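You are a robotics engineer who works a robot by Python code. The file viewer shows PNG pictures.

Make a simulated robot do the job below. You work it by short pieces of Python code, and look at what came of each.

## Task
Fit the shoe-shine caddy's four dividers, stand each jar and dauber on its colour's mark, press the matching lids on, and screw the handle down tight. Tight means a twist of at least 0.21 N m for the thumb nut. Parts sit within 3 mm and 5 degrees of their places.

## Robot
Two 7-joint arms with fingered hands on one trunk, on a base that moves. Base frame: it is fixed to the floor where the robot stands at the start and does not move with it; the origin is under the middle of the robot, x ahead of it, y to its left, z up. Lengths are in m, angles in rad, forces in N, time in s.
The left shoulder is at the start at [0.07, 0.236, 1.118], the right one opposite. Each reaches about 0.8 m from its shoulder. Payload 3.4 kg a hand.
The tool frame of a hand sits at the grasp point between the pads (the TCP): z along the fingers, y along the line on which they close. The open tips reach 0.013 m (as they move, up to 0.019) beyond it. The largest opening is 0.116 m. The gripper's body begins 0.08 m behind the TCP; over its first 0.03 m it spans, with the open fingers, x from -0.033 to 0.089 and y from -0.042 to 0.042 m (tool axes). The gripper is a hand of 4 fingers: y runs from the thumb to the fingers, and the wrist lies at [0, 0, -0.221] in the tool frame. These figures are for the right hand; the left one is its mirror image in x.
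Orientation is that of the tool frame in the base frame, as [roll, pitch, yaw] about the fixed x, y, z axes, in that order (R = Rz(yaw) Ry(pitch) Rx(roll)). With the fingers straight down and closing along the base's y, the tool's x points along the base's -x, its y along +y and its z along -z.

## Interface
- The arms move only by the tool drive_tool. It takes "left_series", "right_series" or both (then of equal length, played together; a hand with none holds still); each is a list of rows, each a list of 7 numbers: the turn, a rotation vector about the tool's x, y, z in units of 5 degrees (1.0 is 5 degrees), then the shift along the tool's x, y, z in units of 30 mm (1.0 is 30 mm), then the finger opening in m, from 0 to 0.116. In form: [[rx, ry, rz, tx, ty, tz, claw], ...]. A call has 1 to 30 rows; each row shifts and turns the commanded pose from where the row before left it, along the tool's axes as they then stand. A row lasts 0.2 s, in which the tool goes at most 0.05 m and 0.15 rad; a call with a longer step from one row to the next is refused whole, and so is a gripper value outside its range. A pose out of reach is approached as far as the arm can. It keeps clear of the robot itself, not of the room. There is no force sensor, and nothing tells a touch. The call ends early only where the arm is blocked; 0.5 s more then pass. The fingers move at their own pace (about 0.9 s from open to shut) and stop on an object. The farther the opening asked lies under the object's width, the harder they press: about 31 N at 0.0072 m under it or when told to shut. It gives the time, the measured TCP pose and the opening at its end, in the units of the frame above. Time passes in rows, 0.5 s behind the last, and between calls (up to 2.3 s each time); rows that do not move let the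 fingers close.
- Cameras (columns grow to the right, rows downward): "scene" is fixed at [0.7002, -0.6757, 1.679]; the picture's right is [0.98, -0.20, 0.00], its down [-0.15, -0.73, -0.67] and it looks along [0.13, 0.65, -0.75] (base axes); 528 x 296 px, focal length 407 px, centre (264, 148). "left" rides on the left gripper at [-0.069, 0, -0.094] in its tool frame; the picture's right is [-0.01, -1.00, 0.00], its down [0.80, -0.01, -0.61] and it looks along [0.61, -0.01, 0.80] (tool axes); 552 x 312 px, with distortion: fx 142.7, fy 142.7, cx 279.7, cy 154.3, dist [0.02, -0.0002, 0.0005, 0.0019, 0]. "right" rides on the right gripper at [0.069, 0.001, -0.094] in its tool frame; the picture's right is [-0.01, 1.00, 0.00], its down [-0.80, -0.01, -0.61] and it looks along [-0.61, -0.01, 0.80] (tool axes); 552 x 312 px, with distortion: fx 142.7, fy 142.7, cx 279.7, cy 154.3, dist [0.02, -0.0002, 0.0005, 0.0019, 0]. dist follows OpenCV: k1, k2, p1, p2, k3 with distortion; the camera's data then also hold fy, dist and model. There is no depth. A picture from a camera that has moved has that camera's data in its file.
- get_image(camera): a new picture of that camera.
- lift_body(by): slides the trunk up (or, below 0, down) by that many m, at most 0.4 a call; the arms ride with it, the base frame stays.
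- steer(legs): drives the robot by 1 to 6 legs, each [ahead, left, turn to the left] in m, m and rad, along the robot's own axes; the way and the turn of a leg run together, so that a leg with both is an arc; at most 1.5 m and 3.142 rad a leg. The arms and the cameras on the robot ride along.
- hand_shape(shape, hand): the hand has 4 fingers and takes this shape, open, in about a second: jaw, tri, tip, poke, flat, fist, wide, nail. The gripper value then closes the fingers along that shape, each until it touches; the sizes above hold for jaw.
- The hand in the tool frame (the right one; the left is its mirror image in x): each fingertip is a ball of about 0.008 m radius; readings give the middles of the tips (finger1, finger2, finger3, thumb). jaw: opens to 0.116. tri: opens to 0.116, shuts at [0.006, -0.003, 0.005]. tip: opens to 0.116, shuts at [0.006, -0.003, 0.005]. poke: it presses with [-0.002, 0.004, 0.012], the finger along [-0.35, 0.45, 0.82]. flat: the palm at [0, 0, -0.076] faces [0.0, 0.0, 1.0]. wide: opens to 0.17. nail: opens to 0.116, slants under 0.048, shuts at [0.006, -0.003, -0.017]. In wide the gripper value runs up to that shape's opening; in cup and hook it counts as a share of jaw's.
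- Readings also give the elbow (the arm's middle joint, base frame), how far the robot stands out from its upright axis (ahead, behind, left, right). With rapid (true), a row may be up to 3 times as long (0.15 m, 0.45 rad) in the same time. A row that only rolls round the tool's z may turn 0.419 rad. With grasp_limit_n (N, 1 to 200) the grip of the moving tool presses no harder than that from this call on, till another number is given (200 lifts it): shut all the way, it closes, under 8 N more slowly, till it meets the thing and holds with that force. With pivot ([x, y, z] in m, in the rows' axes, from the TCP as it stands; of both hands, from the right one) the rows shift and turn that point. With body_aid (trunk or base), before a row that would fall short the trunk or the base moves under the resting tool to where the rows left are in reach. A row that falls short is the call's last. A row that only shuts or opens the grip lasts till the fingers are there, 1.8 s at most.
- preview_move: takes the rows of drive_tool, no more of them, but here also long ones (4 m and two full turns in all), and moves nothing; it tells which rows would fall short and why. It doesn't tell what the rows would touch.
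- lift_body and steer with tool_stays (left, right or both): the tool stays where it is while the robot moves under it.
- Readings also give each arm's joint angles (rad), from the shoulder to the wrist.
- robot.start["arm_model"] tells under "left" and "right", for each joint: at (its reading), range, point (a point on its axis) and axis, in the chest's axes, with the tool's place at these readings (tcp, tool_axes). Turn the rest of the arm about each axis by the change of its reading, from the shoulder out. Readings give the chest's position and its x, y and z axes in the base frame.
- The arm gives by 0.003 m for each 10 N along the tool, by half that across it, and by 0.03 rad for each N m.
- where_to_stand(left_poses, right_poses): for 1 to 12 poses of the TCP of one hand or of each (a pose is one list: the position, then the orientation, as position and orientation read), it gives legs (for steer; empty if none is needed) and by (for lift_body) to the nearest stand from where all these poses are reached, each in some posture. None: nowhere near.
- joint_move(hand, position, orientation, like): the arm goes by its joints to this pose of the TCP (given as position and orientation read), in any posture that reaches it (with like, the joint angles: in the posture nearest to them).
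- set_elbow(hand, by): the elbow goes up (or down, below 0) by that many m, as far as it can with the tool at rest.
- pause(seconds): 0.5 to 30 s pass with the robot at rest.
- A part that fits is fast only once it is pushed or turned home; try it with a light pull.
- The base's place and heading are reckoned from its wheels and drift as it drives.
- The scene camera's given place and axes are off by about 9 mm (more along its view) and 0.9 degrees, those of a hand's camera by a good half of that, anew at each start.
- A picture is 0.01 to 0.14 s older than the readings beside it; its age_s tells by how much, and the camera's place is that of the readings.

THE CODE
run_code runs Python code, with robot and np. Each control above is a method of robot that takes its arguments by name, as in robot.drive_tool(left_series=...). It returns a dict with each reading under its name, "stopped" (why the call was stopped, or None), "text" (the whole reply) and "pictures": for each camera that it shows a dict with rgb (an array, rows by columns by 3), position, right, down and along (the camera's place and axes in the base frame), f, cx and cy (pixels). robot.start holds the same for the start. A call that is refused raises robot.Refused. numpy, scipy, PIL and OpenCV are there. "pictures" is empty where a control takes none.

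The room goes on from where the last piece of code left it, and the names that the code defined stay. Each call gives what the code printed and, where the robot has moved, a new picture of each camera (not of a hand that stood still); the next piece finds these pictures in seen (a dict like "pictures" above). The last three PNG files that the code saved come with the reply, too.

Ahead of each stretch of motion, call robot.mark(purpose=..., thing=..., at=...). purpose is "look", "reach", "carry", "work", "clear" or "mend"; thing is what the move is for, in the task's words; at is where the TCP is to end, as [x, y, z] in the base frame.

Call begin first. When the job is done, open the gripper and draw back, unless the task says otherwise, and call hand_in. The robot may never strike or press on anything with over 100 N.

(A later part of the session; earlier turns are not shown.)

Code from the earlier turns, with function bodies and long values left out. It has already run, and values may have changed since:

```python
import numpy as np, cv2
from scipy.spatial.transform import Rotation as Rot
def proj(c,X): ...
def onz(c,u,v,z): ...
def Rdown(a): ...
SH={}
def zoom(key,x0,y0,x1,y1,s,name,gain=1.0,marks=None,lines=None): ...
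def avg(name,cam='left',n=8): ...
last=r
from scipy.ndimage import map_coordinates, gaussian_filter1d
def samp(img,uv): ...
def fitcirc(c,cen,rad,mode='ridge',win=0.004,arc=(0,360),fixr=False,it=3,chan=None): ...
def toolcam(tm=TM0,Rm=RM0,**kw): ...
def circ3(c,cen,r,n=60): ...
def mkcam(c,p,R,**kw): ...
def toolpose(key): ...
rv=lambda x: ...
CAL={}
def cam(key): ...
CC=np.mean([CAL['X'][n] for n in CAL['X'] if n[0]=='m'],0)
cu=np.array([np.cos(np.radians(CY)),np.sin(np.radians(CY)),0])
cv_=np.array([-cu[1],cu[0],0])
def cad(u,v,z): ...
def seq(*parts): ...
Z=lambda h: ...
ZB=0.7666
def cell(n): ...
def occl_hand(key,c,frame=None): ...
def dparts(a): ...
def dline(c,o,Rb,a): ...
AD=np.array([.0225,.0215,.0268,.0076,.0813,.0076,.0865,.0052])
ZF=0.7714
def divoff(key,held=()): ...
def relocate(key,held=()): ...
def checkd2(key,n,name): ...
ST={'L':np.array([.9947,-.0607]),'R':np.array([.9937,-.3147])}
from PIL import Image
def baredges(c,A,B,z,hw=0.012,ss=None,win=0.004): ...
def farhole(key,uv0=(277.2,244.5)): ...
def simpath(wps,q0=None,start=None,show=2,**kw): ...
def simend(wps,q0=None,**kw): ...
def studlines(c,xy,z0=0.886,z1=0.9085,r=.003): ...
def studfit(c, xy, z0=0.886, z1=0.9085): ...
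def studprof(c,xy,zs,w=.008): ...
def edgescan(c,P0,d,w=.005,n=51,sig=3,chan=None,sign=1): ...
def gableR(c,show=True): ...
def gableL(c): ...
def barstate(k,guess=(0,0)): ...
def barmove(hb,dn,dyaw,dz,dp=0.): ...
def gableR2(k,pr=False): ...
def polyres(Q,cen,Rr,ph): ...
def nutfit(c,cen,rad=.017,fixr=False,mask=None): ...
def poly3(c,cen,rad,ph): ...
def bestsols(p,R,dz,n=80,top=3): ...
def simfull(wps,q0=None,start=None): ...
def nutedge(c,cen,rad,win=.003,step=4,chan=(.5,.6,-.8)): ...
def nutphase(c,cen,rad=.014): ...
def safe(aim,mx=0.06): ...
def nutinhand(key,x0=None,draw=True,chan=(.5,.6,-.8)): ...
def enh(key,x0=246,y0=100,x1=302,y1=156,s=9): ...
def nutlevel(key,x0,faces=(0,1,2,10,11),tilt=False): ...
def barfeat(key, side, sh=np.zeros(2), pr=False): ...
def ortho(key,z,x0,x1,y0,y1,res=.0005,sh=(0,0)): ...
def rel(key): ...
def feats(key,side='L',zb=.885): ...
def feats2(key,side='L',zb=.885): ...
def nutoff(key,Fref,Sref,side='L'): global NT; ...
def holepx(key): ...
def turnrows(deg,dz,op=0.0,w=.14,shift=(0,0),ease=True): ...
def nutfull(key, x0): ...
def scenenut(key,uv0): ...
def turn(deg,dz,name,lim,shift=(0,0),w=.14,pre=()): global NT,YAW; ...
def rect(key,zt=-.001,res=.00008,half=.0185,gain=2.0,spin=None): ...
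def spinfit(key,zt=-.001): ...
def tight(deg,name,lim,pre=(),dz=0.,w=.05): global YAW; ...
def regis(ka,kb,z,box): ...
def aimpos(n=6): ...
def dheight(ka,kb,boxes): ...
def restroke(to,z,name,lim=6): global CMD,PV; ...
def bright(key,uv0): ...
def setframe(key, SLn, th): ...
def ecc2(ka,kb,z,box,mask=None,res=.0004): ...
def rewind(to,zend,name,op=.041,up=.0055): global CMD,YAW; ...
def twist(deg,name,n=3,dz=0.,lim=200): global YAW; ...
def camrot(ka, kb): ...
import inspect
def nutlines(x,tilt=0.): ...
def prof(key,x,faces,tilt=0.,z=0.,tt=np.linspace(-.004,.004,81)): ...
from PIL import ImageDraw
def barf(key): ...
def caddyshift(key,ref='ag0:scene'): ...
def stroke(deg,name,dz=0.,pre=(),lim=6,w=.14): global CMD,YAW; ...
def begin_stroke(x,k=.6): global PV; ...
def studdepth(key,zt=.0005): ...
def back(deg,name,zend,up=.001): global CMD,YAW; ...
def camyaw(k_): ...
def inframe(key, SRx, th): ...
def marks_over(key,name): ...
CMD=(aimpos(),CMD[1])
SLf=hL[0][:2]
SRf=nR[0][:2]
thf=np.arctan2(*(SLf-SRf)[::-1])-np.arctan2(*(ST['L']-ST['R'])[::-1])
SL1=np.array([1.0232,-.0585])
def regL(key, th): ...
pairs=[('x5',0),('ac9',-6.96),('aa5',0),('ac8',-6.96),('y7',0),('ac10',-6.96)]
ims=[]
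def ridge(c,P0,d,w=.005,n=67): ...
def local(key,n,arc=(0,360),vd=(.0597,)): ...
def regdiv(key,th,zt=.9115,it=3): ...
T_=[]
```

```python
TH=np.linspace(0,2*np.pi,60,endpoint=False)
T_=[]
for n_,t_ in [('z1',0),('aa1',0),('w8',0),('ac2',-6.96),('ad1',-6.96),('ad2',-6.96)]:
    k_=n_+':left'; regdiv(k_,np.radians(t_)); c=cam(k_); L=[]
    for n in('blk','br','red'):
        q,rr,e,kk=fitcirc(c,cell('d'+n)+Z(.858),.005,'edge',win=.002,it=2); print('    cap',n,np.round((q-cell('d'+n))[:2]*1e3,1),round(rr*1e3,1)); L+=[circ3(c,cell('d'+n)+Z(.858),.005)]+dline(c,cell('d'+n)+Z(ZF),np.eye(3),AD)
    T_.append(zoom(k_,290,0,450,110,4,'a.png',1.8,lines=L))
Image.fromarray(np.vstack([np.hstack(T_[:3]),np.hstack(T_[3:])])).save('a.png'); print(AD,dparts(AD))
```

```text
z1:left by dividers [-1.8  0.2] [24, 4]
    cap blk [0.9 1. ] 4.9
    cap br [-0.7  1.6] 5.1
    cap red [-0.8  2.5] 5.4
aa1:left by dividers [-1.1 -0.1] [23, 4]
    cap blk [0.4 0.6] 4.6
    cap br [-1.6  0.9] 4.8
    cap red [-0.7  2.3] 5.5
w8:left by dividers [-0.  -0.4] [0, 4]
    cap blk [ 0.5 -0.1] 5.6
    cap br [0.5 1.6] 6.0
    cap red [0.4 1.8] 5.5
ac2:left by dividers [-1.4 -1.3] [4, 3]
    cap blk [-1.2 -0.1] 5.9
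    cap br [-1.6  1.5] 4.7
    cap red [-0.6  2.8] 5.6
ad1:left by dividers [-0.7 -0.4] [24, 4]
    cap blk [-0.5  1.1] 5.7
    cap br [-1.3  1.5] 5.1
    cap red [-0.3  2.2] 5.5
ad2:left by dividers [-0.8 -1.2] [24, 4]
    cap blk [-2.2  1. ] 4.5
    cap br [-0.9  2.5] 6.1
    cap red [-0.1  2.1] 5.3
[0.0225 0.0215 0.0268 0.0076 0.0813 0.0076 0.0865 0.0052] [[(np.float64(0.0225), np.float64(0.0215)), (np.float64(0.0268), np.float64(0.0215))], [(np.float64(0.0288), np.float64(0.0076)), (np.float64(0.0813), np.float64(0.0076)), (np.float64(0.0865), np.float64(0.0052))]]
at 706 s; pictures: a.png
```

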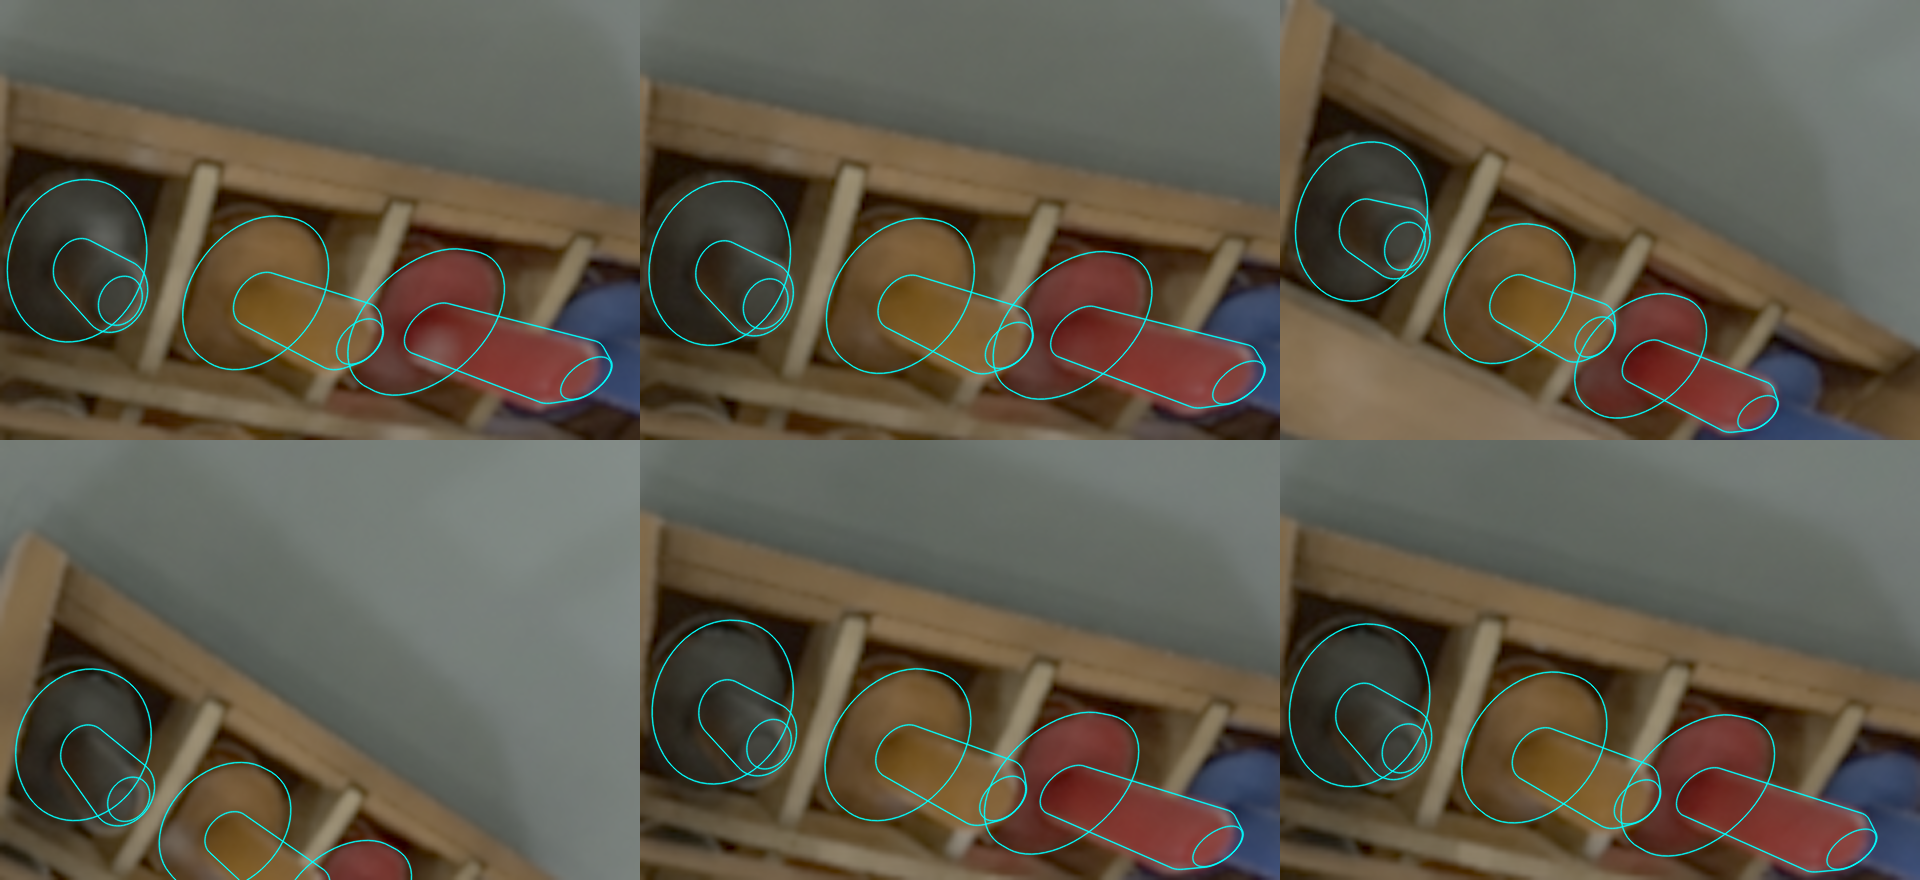

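```python
T_=[]
for n_ in('z1','aa1','ad1','ad2'):
    for n in('dblk','dbr'):
        try: T_.append(checkd2(n_+':left',n,'c.png'))
        except Exception as e: print(n_,n,e)
def ecc(A,B,mask,mode=cv2.MOTION_TRANSLATION):
    W=np.eye(2,3,dtype=np.float32); cc,W=cv2.findTransformECC(A,B,W,mode,(3,200,1e-7),mask,3); return W,cc
def pairshift(ka,kb,names,box):
    res=.0003; xs=np.arange(box[0],box[1],res); ys=np.arange(box[3],box[2],-res); X_,Y_=np.meshgrid(xs,ys); U=(X_-CC[0])*cu[0]+(Y_-CC[1])*cu[1]; V=(X_-CC[0])*cv_[0]+(Y_-CC[1])*cv_[1]
    f=lambda a:(a[...,0]-a[...,2]+.5*a[...,1]).astype(np.float32)
    for n in names:
        m=cell('j'+n); v0=(m[:2]-CC[:2])@cv_[:2]
        A,B=[f(ortho(k_,.807,*box,res)) for k_ in(ka,kb)]; mk=((U>-.074)&(U<-.0555)&(np.abs(V-v0)<.04)).astype(np.uint8); W,c1=ecc(A,B,mk)
        A,B=[f(ortho(k_,.829,*box,res)) for k_ in(ka,kb)]; rr=np.hypot(X_-m[0]+.002,Y_-m[1]); mk=((rr>.018)&(rr<.027)).astype(np.uint8); W2,c2=ecc(A,B,mk)
        print(ka,kb,n,'rim',np.round(W[:,2]*[1,-1]*.3,1),round(c1,2),'lid',np.round(W2[:,2]*[1,-1]*.3,1),round(c2,2),'=> lid moved',np.round((W2[:,2]-W[:,2])*[1,-1]*.3,1))
for a_,b_ in(('x5','ac9'),('y5','ac9'),('aa5','ac8'),('z5','ac8')):
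    try: pairshift(a_+':left',b_+':left',('blk','br'),(.91,1.0,-.21,-.05))
    except Exception as e: print(a_,b_,e)
```

```text
dauber [ 1.0242 -0.0974] tilt [-0. -0.] foot [ 1.0242 -0.0974  0.7714] pts [65, 23] med 0.32
   z1:left dblk off [-0.1  0.9] cap [0.8 0.9] 4.8
dauber [ 1.0231 -0.1565] tilt [-0. -0.] foot [ 1.0231 -0.1565  0.7714] pts [58, 65] med 0.27
   z1:left dbr off [-1.   1.5] cap [-0.9  1.7] 5.1
dauber [ 1.0248 -0.0962] tilt [-0.  0.] foot [ 1.0248 -0.0962  0.7714] pts [69, 25] med 0.3
   aa1:left dblk off [0.5 2. ] cap [0.2 1. ] 5.0
dauber [ 1.0231 -0.1566] tilt [-0. -0.] foot [ 1.0231 -0.1566  0.7714] pts [58, 69] med 0.24
   aa1:left dbr off [-1.   1.4] cap [-1.6  1. ] 4.9
dauber [ 1.0213 -0.0977] tilt [ 0. -0.] foot [ 1.0213 -0.0977  0.7714] pts [64, 26] med 0.22
   ad1:left dblk off [-3.   0.6] cap [-2.9  0.9] 4.7
dauber [ 1.0226 -0.1565] tilt [-0. -0.] foot [ 1.0226 -0.1565  0.7714] pts [60, 68] med 0.23
   ad1:left dbr off [-1.5  1.5] cap [-1.4  1.4] 5.2
dauber [ 1.022  -0.0957] tilt [-0. -0.] foot [ 1.022  -0.0957  0.7714] pts [66, 25] med 0.31
   ad2:left dblk off [-2.4  2.5] cap [-2.3  2.1] 5.4
dauber [ 1.0227 -0.1565] tilt [-0. -0.] foot [ 1.0227 -0.1565  0.7714] pts [60, 66] med 0.25
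   ad2:left dbr off [-1.3  1.5] cap [-1.6  1.9] 5.4
x5:left ac9:left blk rim [ 2.  -1.6] 0.98 lid [ 1.  -1.4] 0.96 => lid moved [-0.9  0.2]
x5:left ac9:left br rim [ 2.3 -1. ] 0.92 lid [-0.6 -1.6] 0.92 => lid moved [-2.8 -0.7]
y5:left ac9:left blk rim [ 1.8 -1.4] 0.99 lid [ 1.1 -0.2] 0.91 => lid moved [-0.7  1.2]
y5:left ac9:left br rim [ 2.3 -1. ] 0.95 lid [10.2 -6. ] 0.62 => lid moved [ 7.8 -5. ]
aa5:left ac8:left blk rim [ 1.2 -0. ] 0.86 lid [-0.6 -2.2] 0.65 => lid moved [-1.8 -2.2]
aa5:left ac8:left br rim [ 2.  87.6] 0.98 lid [ 0.1 -0.4] 0.8 => lid moved [ -1.8 -88. ]
z5:left ac8:left blk rim [-0.8 -0.8] 0.68 lid [-0.6 -1.6] 0.73 => lid moved [ 0.2 -0.8]
z5:left ac8:left br rim [-35.1  52.5] 0.73 lid [-14.8  -5.8] 0.55 => lid moved [ 20.4 -58.2]
at 706 s; pictures: c.png
```

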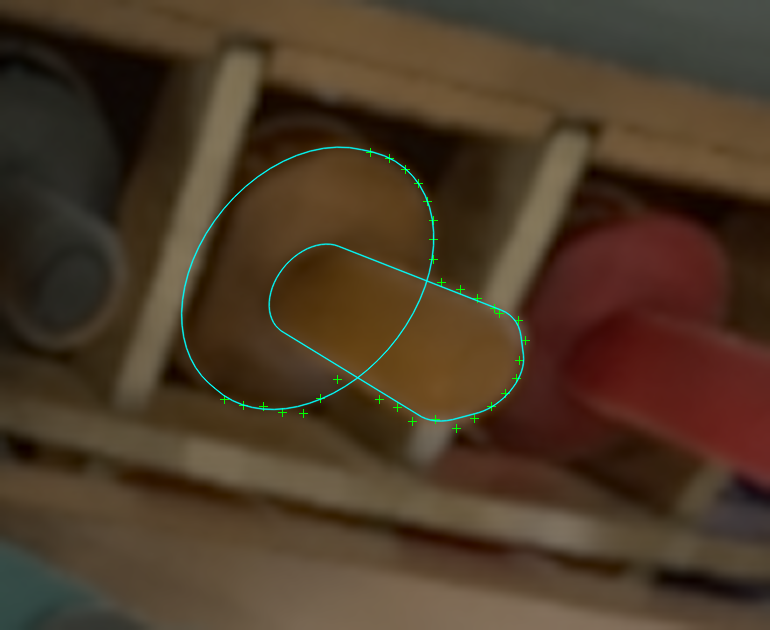

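```python
avg('am2','left',40); avg('am2','scene',24)
key='am2:left'; setframe(key,SLf,thf); c=cam(key); print(c['position'])
def orthoC(key,z,u0,u1,v0,v1,res=.0002):
    c=cam(key); us=np.arange(u0,u1,res); vs=np.arange(v1,v0,-res); U,V=np.meshgrid(us,vs)
    uv=proj(c,np.r_[CC[:2],z]+U.ravel()[:,None]*cu+V.ravel()[:,None]*cv_).astype(np.float32).reshape(*U.shape,2)-.5
    return cv2.remap(np.asarray(c['rgb'],np.float32),uv[...,0],uv[...,1],cv2.INTER_LANCZOS4)
def showC(key,z,box=(-.08,.08,-.01,.14),res=.0002,g=1.8,circ=()):
    a=np.clip(255*(np.clip(orthoC(key,z,*box,res),0,255)/255)**(1/g),0,255).astype(np.uint8).copy()
    for u,v,r in circ: cv2.circle(a,(int(round((u-box[0])/res*16)),int(round((box[3]-v)/res*16))),int(r/res*16),(0,255,255),1,cv2.LINE_AA,4)
    for u in np.arange(-.07,.071,.01): x=int(round((u-box[0])/res)); cv2.line(a,(x,0),(x,10),(255,255,255),1)
    cv2.putText(a,'%s z%.3f'%(key[:-5],z),(4,28),0,.55,(255,255,255),1); return a
Image.fromarray(np.hstack([showC(key,.81),showC(key,.83,circ=[(-.0298,.0895,.0244),(-.0298,.0298,.0244)])])).save('a.png')
def plotprof(items,name,u0=-.08,u1=.08):
    W_=Image.new('RGB',(1600,260*len(items)),'white'); d_=ImageDraw.Draw(W_)
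    for r_,(k_,z,va,vb) in enumerate(items):
        V=orthoC(k_,z,u0,u1,va,vb,.0001).mean(0); oy=r_*260
        for m in range(int(u0*1000),int(u1*1000),5): d_.line([(m-u0*1000)*10,oy,(m-u0*1000)*10,oy+250],fill='lightgray'); d_.text(((m-u0*1000)*10+2,oy+248),str(m),fill='black')
        for ch,col in enumerate(('red','green','blue')): d_.line([(i,oy+245-V[i,ch]*1.5) for i in range(len(V))],fill=col)
        d_.text((3,oy+3),f'{k_} z{z} v{va}..{vb}',fill='black')
    W_.save(name)
plotprof([(key,.81,.085,.095),(key,.81,.105,.112),(key,.81,.025,.035)],'b.png')
```

```text
[ 0.9737 -0.0755  1.0816]
at 706 s; pictures: a.png, b.png
```

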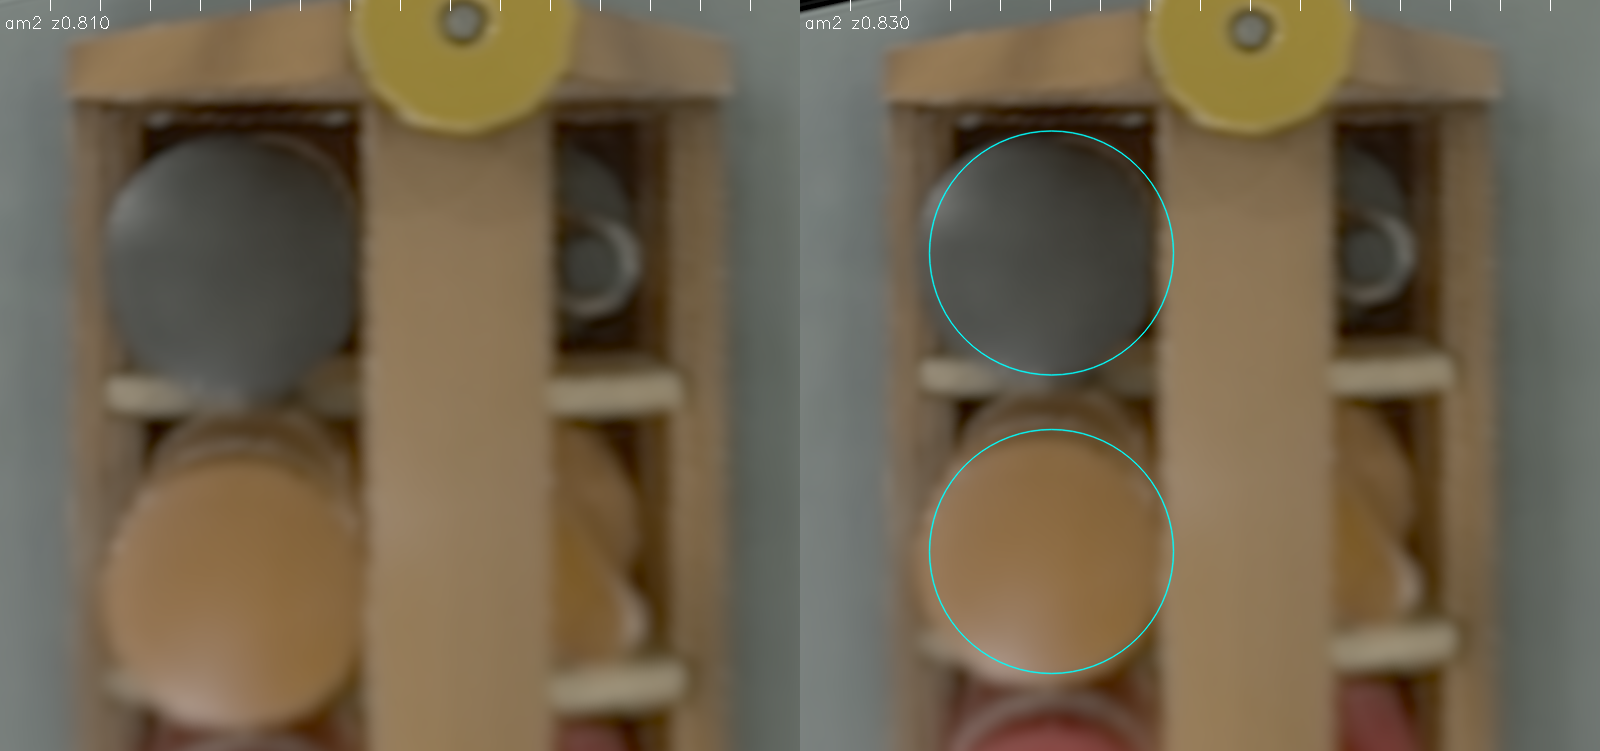

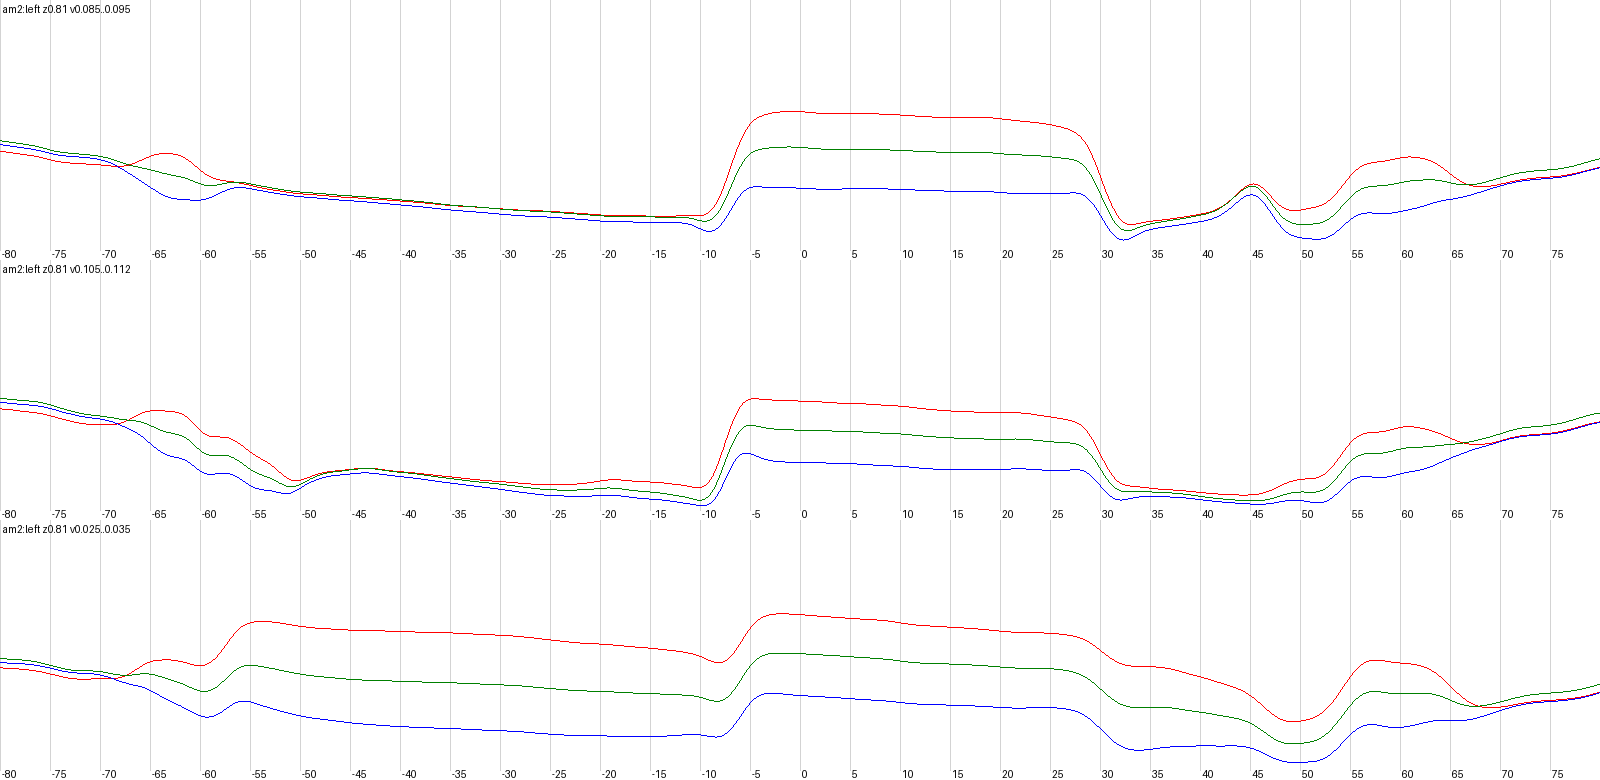

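```python
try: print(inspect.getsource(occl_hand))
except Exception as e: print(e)
# wall foot from the hand camera and scene camera
for d_ in(CAL['tp'],CAL['cams']): d_.pop('am2:left',None)
c=cam('am2:left'); ZT=globals().get('ZTAB',.757); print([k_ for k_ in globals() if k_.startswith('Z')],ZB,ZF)
for uv in((392,5),(386,60),(378,125)): print(np.round(onz(c,*uv,.7566),3))
cs_=cam('am2:scene')
for uv in((237,37),(330,120),(400,185),(472,258)): print('scene',np.round(onz(cs_,*uv,.7566),3))
def fingerview(key,x=-.019,res=.0002):
    tc=toolcam(CAL['tm'],CAL['Rm'],rgb=SH[key]['rgb']); ys=np.arange(.08,-.08,-res); zs=np.arange(.02,-.09,-res); Y_,Z_=np.meshgrid(ys,zs)
    uv=proj(tc,np.c_[np.full(Y_.size,x),Y_.ravel(),Z_.ravel()]).astype(np.float32).reshape(*Y_.shape,2)-.5
    a=np.clip(cv2.remap(np.asarray(tc['rgb'],np.float32),uv[...,0],uv[...,1],cv2.INTER_CUBIC)*1.6,0,255).astype(np.uint8).copy()
    for m in range(0,17): cv2.line(a,(m*50,0),(m*50,549),(90,90,0) if m!=8 else (255,255,0),1)
    for m in range(0,11): cv2.line(a,(0,m*50),(799,m*50),(90,90,0) if m!=2 else (255,255,0),1)
    return a
Image.fromarray(np.hstack([fingerview('k5:left'),fingerview('al4:left',.019)])).save('a.png')
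print(SH['k5:left']['read']['left_fingertips']); print([(j['range']) for j in robot.start['arm_model']['left']['joints']] if 'joints' in robot.start['arm_model']['left'] else robot.start['arm_model']['left'])
```

```text
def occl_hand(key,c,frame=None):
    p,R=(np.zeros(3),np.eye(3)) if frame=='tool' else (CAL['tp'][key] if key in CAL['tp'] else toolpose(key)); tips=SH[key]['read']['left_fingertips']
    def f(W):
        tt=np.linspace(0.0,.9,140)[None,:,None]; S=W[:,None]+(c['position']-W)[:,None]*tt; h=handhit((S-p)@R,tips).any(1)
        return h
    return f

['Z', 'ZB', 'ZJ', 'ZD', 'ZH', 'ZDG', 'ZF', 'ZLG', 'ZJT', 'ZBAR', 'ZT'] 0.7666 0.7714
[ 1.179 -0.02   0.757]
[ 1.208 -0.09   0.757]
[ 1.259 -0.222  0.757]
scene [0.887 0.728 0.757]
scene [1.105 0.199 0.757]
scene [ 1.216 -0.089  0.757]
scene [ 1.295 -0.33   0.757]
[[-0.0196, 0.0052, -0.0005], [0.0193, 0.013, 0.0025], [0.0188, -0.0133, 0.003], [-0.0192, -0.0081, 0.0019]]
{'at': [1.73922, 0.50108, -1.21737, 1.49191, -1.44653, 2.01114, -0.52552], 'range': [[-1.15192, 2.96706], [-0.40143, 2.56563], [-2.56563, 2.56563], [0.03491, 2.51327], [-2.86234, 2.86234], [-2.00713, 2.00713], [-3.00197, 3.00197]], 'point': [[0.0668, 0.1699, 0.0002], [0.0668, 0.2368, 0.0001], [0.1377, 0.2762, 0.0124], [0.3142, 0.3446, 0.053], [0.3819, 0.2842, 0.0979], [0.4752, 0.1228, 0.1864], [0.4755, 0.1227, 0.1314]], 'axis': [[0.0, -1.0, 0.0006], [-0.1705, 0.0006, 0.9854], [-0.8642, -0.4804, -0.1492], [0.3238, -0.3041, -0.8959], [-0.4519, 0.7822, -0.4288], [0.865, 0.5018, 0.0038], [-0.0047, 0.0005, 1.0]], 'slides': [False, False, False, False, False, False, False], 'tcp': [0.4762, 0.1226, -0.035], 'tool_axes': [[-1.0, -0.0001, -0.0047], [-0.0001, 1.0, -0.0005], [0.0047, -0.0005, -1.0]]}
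at 706 s; pictures: a.png
```

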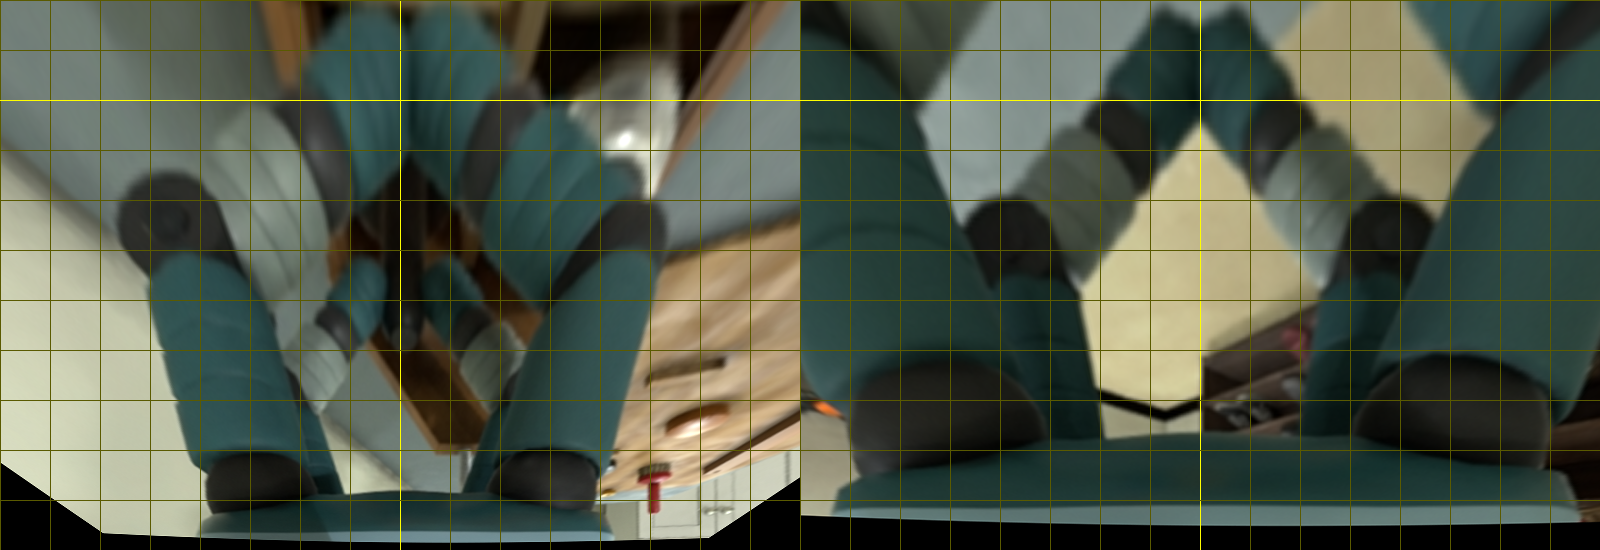

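```python
cen=(SLf+SRf)/2; print(cen,np.degrees(thf))
a=np.hstack([showC('am2:left',.84,box=(-.08,.08,-.14,.14),res=.0004)]) if False else None
# gable outline from the scene picture (R end, outer face)
Qc=rv([0,0,thf]); un=Qc@cu; vn=Qc@cv_; C3=np.r_[cen,0]
cadn=lambda u,v,z:C3+u*un+v*vn+Z(z)
cs_=cam('am2:scene'); G=[(-.0675,.7566),(-.0675,.805),(-.013,.8836),(.013,.8836),(.0675,.805),(.0675,.7566)]
L=[proj(cs_,[cadn(u,s*v,z) for u,z in G]) for s in(-1,1) for v in(.12,.134)]+[proj(cs_,[cadn(u,v,.8986) for u,v in((-.012,-.1415),(.012,-.1415),(.012,.1415),(-.012,.1415),(-.012,-.1415))])]
a=zoom('am2:scene',295,140,395,290,7,'a.png',1.4,lines=L); b=zoom('am2:scene',295,140,395,290,7,'a.png',1.4); Image.fromarray(np.hstack([a,b])).save('a.png')
```

```text
[ 1.0065 -0.1853] -8.510253368671592
at 706 s; pictures: a.png
```

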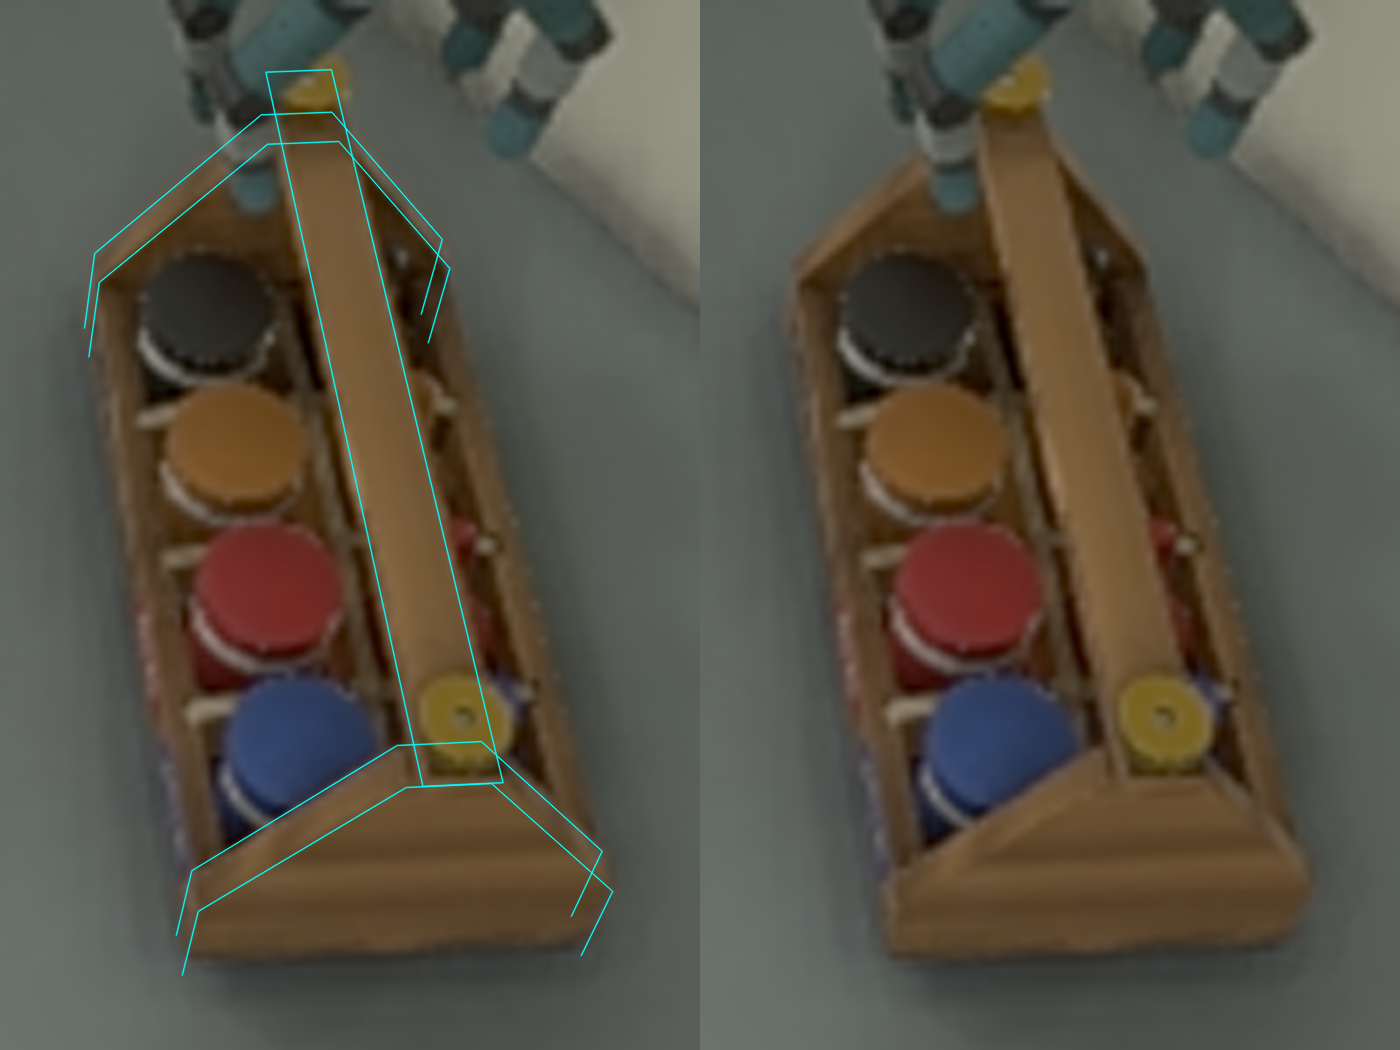

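```python
def handpts(gn,gf):
    Pn=[];Rr=[]
    for x,g in((-.019,gn),(.019,gf)):
        for s in(-1,1):
            J=[(g,.004,.008),(g+.0105,-.009,.0093),(.036+.65*(g-.005),-.034,.011),(.025,-.08,.013)]
            for a,b in zip(J[:-1],J[1:]):
                for t in np.linspace(0,1,7): q=np.array(a)*(1-t)+np.array(b)*t; Pn.append([x,s*q[0],q[1]]); Rr.append(q[2])
    for x in np.linspace(-.033,.033,5):
        for y in np.linspace(-.042,.042,5):
            for z in(-.075,-.1,-.123): Pn.append([x,y,z]); Rr.append(0.)
    for x in np.linspace(-.089,-.04,6):
        for y in np.linspace(-.025,.025,5):
            for z in(-.08,-.115): Pn.append([x,y,z]); Rr.append(0.)
    for z in(-.15,-.19,-.221): Pn.append([0,0,z]); Rr.append(.06 if z<-.2 else .05)
    return np.array(Pn),np.array(Rr)
def sdbox(Q,lo,hi):
    d=np.maximum(np.array(lo)-Q,Q-np.array(hi)); return np.linalg.norm(np.maximum(d,0),axis=1)+np.minimum(d.max(1),0)
def sdcyl(Q,u,v,r,z1):
    d=np.c_[np.hypot(Q[:,0]-u,Q[:,1]-v)-r,Q[:,2]-z1]; return np.linalg.norm(np.maximum(d,0),axis=1)+np.minimum(d.max(1),0)
def clear(p,R,gn,gf,skip=()):
    H,r=handpts(gn,gf); W=p+H@R.T; Q=np.c_[(W-C3)@un,(W-C3)@vn,W[:,2]]; o={}
    n=np.array([.8836-.81,.0675-.016]); n/=np.linalg.norm(n); a=np.maximum((np.abs(Q[:,0])-.016)*n[0]+(Q[:,2]-.8836)*n[1],np.maximum(np.abs(Q[:,0])-.0675,Q[:,2]-.8836)); b=np.abs(np.abs(Q[:,1])-.127)-.007
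    o['gable']=np.hypot(np.maximum(a,0),np.maximum(b,0))+np.minimum(np.maximum(a,b),0)
    o['bar']=sdbox(Q,(-.0125,-.142,.8836),(.0125,.142,.8986)); o['nut']=np.minimum(sdcyl(Q,0,.127,.0142,.9112)+(Q[:,2]<.885)*1.,sdcyl(Q,0,-.127,.0142,.9112)+(Q[:,2]<.885)*1.)
    o['rim']=sdbox(Q,(-.0675,-.134,.75),(.0675,.134,.807))
    for nm,v in(('blk',.0895),('br',.0298),('red',-.0298),('blu',-.0895)):
        o['d'+nm]=sdcyl(Q,.0285,v+.001,.0076,.858); o['j'+nm]=sdcyl(Q,-.0298-(.0021 if nm in('blk','br') else 0),v-(.0012 if nm in('blk','br') else 0),.0248,.8305)
    o['wall']=-((W[:,:2]-[1.208,-.09])@np.array([.94,.34]))
    return {k_:round(float((v-r).min())*1e3,1) for k_,v in o.items() if k_ not in skip}
YC=np.degrees(np.arctan2(un[1],un[0])); print(YC)
def ori(yaw,tilt,lean):
    # tilt: wrist goes toward +u; lean: wrist goes toward -v
    return rv(vn*np.radians(tilt))@rv(un*np.radians(lean))@Rdown(YC+yaw)
res=[]
for yw in(-10,0,10,20,30):
    for ti in(5,10,15,20,25,30):
        for le in(0,5,10,15,20,25):
            R=ori(yw,ti,le); p=cadn(.0278,.0908,.8495)-R@[-.019,0,.004]; a=clear(p,R,.0205,.0205,('dblk',)); b=clear(p,R,.0145,.007,('dblk',))
            w=a.pop('wall'); b.pop('wall'); res.append((min(min(a.values()),min(b.values())),w,yw,ti,le,min(a,key=a.get),min(b.values())))
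for ti in(5,10,15,20,25,30): print(sorted([r for r in res if r[3]==ti],reverse=True)[:3])
```

```text
-8.755540394708925
[(-1.9, 88.3, -10, 5, 20, 'dbr', 0.4), (-2.4, 86.4, -10, 5, 15, 'gable', 0.1), (-4.0, 91.3, 0, 5, 20, 'dbr', -0.2)]
[(-1.7, 89.8, 20, 10, 25, 'bar', -0.6), (-1.9, 84.1, -10, 10, 20, 'dbr', 1.4), (-2.0, 74.2, -10, 10, 15, 'gable', 1.7)]
[(-0.8, 74.6, 20, 15, 25, 'gable', 1.9), (-1.7, 58.3, -10, 15, 15, 'gable', 2.1), (-2.0, 68.7, -10, 15, 20, 'dbr', 1.4)]
[(-0.2, 59.9, 20, 20, 25, 'gable', 2.3), (-0.4, 59.4, 30, 20, 25, 'bar', 1.5), (-1.5, 43.0, -10, 20, 15, 'gable', 2.4)]
[(1.3, 45.2, 30, 25, 25, 'gable', 4.4), (0.5, 45.8, 20, 25, 25, 'gable', 2.9), (-0.8, 33.8, 30, 25, 20, 'gable', 3.5)]
[(2.0, 31.7, 30, 30, 25, 'gable', 5.8), (1.1, 32.5, 20, 30, 25, 'gable', 3.5), (-0.4, 19.9, 30, 30, 20, 'gable', 3.8)]
at 706 s; pictures: none, as the robot has not moved
```

```python
from scipy.optimize import minimize
def pinchpose(az,inc,roll,zg,side):
    # az: direction (from +u toward +v) in which the wrist lies; inc: slant from vertical
    d=np.cos(np.radians(az))*un+np.sin(np.radians(az))*vn; R=rv(np.cross([0,0,1.],d)*np.radians(inc))@Rdown(YC+roll)
    return cadn(.0278,.0908,zg)-R@[.019*side,0,.004],R
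def score(x,side,det=False):
    p,R=pinchpose(*x,side); a=clear(p,R,.0195,.0195,('dblk',)); b=clear(p,R,.0145,.007,('dblk',)); w=min(a.pop('wall'),b.pop('wall'))
    sl=abs(np.degrees(np.arcsin(R[2,1])))
    if det: return a,b,w,sl
    return -min(min(a.values()),min(b.values()),w-25)+max(0,sl-22)
rng=np.random.default_rng(0); out=[]
for side,r0_ in((-1,0),(1,180)):
    for inc in(20,30,40,50):
        best=[]
        for i in range(500):
            x=[rng.uniform(-110,30),inc,r0_+rng.uniform(-70,70),.8495]; best.append((score(x,side),x))
        best.sort(key=lambda t:t[0]); x=best[0][1]
        o=minimize(lambda y:score([y[0],inc,y[1],.8495],side),[x[0],x[2]],method='Nelder-Mead',options=dict(maxfev=80)); x=[o.x[0],inc,o.x[1],.8495]
        a,b,w,sl=score(x,side,True); print(side,np.round(x,1),'clear',round(-o.fun,1),'slope',round(sl),'wall',w,{k_:v for k_,v in a.items() if v<12}); out.append((side,x))
```

```text
-1 [-51.1  20.  -17.    0.8] clear 0.2 slope 11 wall 67.1 {'gable': 0.2, 'bar': 0.6, 'dbr': 4.1}
-1 [-43.   30.  -22.9   0.8] clear 2.5 slope 10 wall 47.5 {'gable': 2.5, 'bar': 2.5, 'dbr': 2.6}
-1 [-37.7  40.  -28.8   0.8] clear 2.2 slope 6 wall 27.4 {'gable': 3.8, 'bar': 3.9, 'rim': 8.4, 'dbr': 2.2}
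-1 [-39.7  50.  -31.6   0.8] clear -1.8 slope 6 wall 23.4 {'gable': 5.0, 'bar': 8.0, 'rim': 3.6, 'dbr': -1.8}
1 [-51.8  20.  163.    0.8] clear 0.2 slope 11 wall 54.5 {'gable': 0.2, 'bar': 0.5, 'dbr': 3.9}
1 [-37.8  30.  156.6   0.8] clear 2.0 slope 7 wall 38.2 {'gable': 2.0, 'bar': 2.0, 'dbr': 4.4}
1 [-38.6  40.  151.3   0.8] clear 2.0 slope 6 wall 29.4 {'gable': 3.9, 'bar': 4.0, 'rim': 8.3, 'dbr': 2.0}
1 [-39.6  50.  148.4   0.8] clear -1.8 slope 6 wall 23.3 {'gable': 5.0, 'bar': 8.0, 'rim': 3.6, 'dbr': -1.8}
at 706 s; pictures: none, as the robot has not moved
```

```python
for n_ in('e11','e10'):
    k_=n_+':left'
    if k_ not in CAL['cams']:
        try: relocate(k_)
        except Exception as e: print(e)
bx=(-.07,.075,.055,.135)
ims=[showC(k_,.7726,box=bx,res=.0002,g=2.3,circ=[(.0298,.0895,.0215),(-.0298,.0895,.0244)]) for k_ in('e11:left','a1:left','z1:left','ad1:left','ad2:left','am2:left') if (setframe('am2:left',SLf,thf) or True)]
Image.fromarray(np.vstack([np.hstack(ims[i:i+2]) for i in(0,2,4)])).save('a.png')
```

```text
e11:left by dividers [-0.  -0.1] [0, 10]
too many indices for array: array is 1-dimensional, but 2 were indexed
at 706 s; pictures: a.png
```

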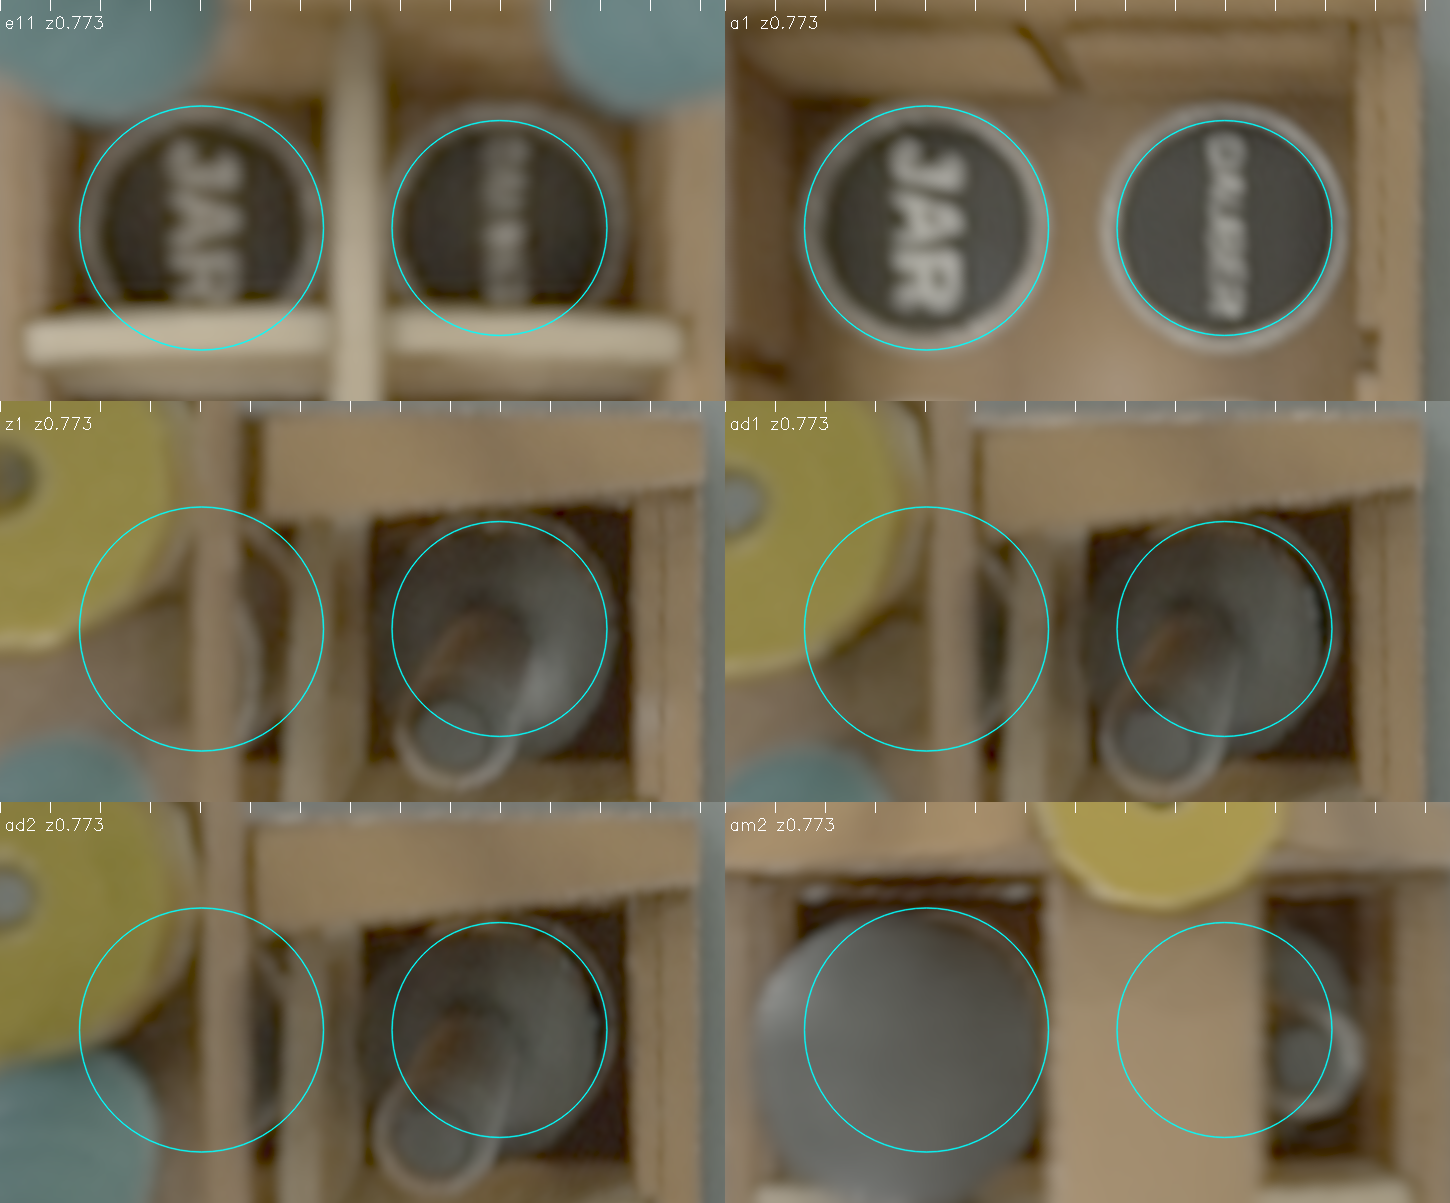

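```python
CMD=(aimpos(),CMD[1])
for x in([-43,30,-23,.8505],[-41,33,-25,.8505],[-47,26,-21,.8505]):
    pg,Rg=pinchpose(*x,-1); print(x,np.round(pg,4),[{k_:v for k_,v in d.items() if v<12} for d in score(x,-1,True)[:2]],score(x,-1,True)[2:])
    hv=(pg-Rg[:,2]*.04,Rg); mid=(hv[0]+[-.005,0,.045],Rot.from_matrix([CMD[1],Rg]).mean([.3,.7]).as_matrix())
    simfull([mid,hv,(pg,Rg)]); rows=seq(([mid,hv,(pg,Rg)],.03)); print(len(rows),robot.preview_move(left_series=rows)['text'][:330])
```

```text
[-43, 30, -23, 0.8505] [ 1.0637 -0.1095  0.845 ] [{'gable': 2.7, 'bar': 1.7, 'dbr': 3.5}, {'gable': 6.0, 'bar': 2.5, 'dbr': 5.6}] (47.5, np.float64(9.846551939834079))
    [ 1.07 -0.13  0.92] 313 [ 1.35  0.35 -1.81  0.58  1.52 -1.55 -1.89] e 0.0001 step 0.22
    [ 1.08 -0.13  0.88] 331 [ 1.27  0.26 -1.88  0.45  1.58 -1.59 -1.65] e 0.0396 step 0.38
    [ 1.06 -0.11  0.85] 331 [ 1.22  0.28 -1.94  0.45  1.63 -1.52 -1.65] e 0.0403 step 0.38
14 left hand would fall short: row 9, 10, 11 (row 9: the arm is stretched; short by 0.017 m and 0.122 rad; the last pose is in reach with the trunk moved by -0.15 m; with body_aid the robot looks for a place from which the rows are in reach)
left fingertips at the last pose, as now bent (base frame): [[1.024, -0.135, 0.843], [1.053
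[-41, 33, -25, 0.8505] [ 1.0631 -0.1098  0.8439] [{'gable': 3.2, 'bar': 2.0, 'dbr': 3.5}, {'gable': 6.4, 'bar': 2.9, 'dbr': 5.5}] (41.1, np.float64(8.634046742056677))
    [ 1.07 -0.13  0.92] 311 [ 1.31  0.19 -1.82  0.29  1.53 -1.58 -2.05] e 0.0001 step 0.40
    [ 1.08 -0.13  0.88] 329 [ 1.27  0.25 -1.88  0.45  1.58 -1.64 -1.68] e 0.0518 step 0.40
    [ 1.06 -0.11  0.84] 329 [ 1.22  0.27 -1.92  0.45  1.61 -1.57 -1.68] e 0.0518 step 0.40
14 left hand would fall short: row 8, 9, 10, 11 (row 8: the arm is stretched; short by 0.007 m and 0.052 rad; the last pose is in reach with the trunk moved by -0.2 m; with body_aid the robot looks for a place from which the rows are in reach)
left fingertips at the last pose, as now bent (base frame): [[1.022, -0.134, 0.844], [1.0
[-47, 26, -21, 0.8505] [ 1.0643 -0.1092  0.8466] [{'gable': 2.2, 'bar': 0.8, 'dbr': 3.8}, {'gable': 5.3, 'bar': 1.5, 'dbr': 6.0}] (57.6, np.float64(11.079407010632))
    [ 1.07 -0.12  0.93] 314 [ 1.37  0.47 -1.8   0.79  1.5  -1.51 -1.77] e 0.0001 step 0.15
    [ 1.07 -0.12  0.88] 333 [ 1.27  0.27 -1.87  0.45  1.57 -1.53 -1.61] e 0.0217 step 0.25
    [ 1.06 -0.11  0.85] 333 [ 1.23  0.28 -1.96  0.45  1.64 -1.44 -1.61] e 0.0250 step 0.25
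14 left hand would fall short: row 10, 11 (row 10: the arm is stretched; short by 0.013 m and 0.087 rad; the last pose is in reach with the trunk moved by -0.1 m; with body_aid the robot looks for a place from which the rows are in reach)
left fingertips at the last pose, as now bent (base frame): [[1.025, -0.136, 0.842], [1.056, -
at 706 s; pictures: scene
```

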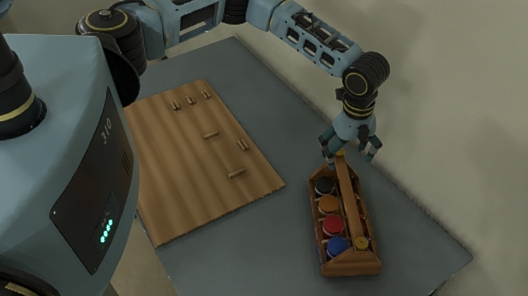

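```python
bx=(-.015,.075,.05,.135); ims=[]; ims2=[]
for n_,t_ in [('z3',0),('y3',0),('ac4',-6.96),('ad3',-6.96)]:
    k_=n_+':left'
    try: regdiv(k_,np.radians(t_))
    except Exception as e: print(e)
    print('   cam',np.round([(cam(k_)['position']-CC)@cu,(cam(k_)['position']-CC)@cv_,cam(k_)['position'][2]],4))
    ims.append(showC(k_,.7726,box=bx,res=.0002,g=2.6,circ=[(.0298,.0895,.0207),(.0298,.0895,.0248)])); ims2.append(showC(k_,.7726,box=bx,res=.0002,g=2.6))
    try: checkd2(k_,'dblk','c.png')
    except Exception as e: print(e)
Image.fromarray(np.vstack([np.hstack(ims),np.hstack(ims2)])).save('a.png')
print(last['right_position'],last['right_fingertips'],{k_:v for k_,v in last.items() if k_ not in('pictures','text') and not k_.startswith(('left','right'))})
```

```text
z3:left by dividers [0.  0.3] [0, 6]
   cam [0.038  0.0976 1.0056]
dauber [ 1.0264 -0.0973] tilt [ 0. -0.] foot [ 1.0264 -0.0973  0.7714] pts [152, 0] med 0.18
   z3:left dblk off [2. 1.] cap [2.2 0.9] 5.7
y3:left by dividers [0.  0.4] [0, 5]
   cam [0.0358 0.0933 1.0069]
dauber [ 1.0257 -0.0974] tilt [ 0. -0.] foot [ 1.0257 -0.0974  0.7714] pts [152, 0] med 0.27
   y3:left dblk off [1.4 0.9] cap [1.4 0.9] 5.8
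ac4:left by dividers [-1.4 -0.1] [10, 7]
   cam [0.0437 0.1094 1.0063]
dauber [ 1.0262 -0.0997] tilt [0. 0.] foot [ 1.0262 -0.0997  0.7714] pts [100, 0] med 0.4
   ac4:left dblk off [ 1.9 -1.4] cap [ 0.9 -1. ] 4.9
ad3:left by dividers [-0.  -1.5] [0, 6]
   cam [0.0385 0.0975 1.0062]
dauber [ 1.0251 -0.0973] tilt [-0.  0.] foot [ 1.0251 -0.0973  0.7714] pts [129, 0] med 0.23
   ad3:left dblk off [0.8 1. ] cap [0.5 0.8] 5.7
[0.7868, -0.6514, 1.2125] [[0.0189, 0.0661, 0.0047], [-0.019, 0.0663, 0.0053], [-0.0191, -0.066, 0.005], [0.0182, -0.0662, 0.0051]] {'stopped': None, 'time': 705.9, 'trunk travel left (down, up)': [-0.807, 0.133], 'robot x, y, heading': [0.4536, -0.3036, -0.241], 'stands out': [0.569, 0.263, 0.519, 0.536], 'chest position': [0.4562, -0.3051, 1.2962], 'chest axes': [[0.97, -0.243, -0.0027], [0.243, 0.97, -0.0001], [0.0026, -0.0006, 1.0]]}
at 706 s; pictures: c.png, a.png
```

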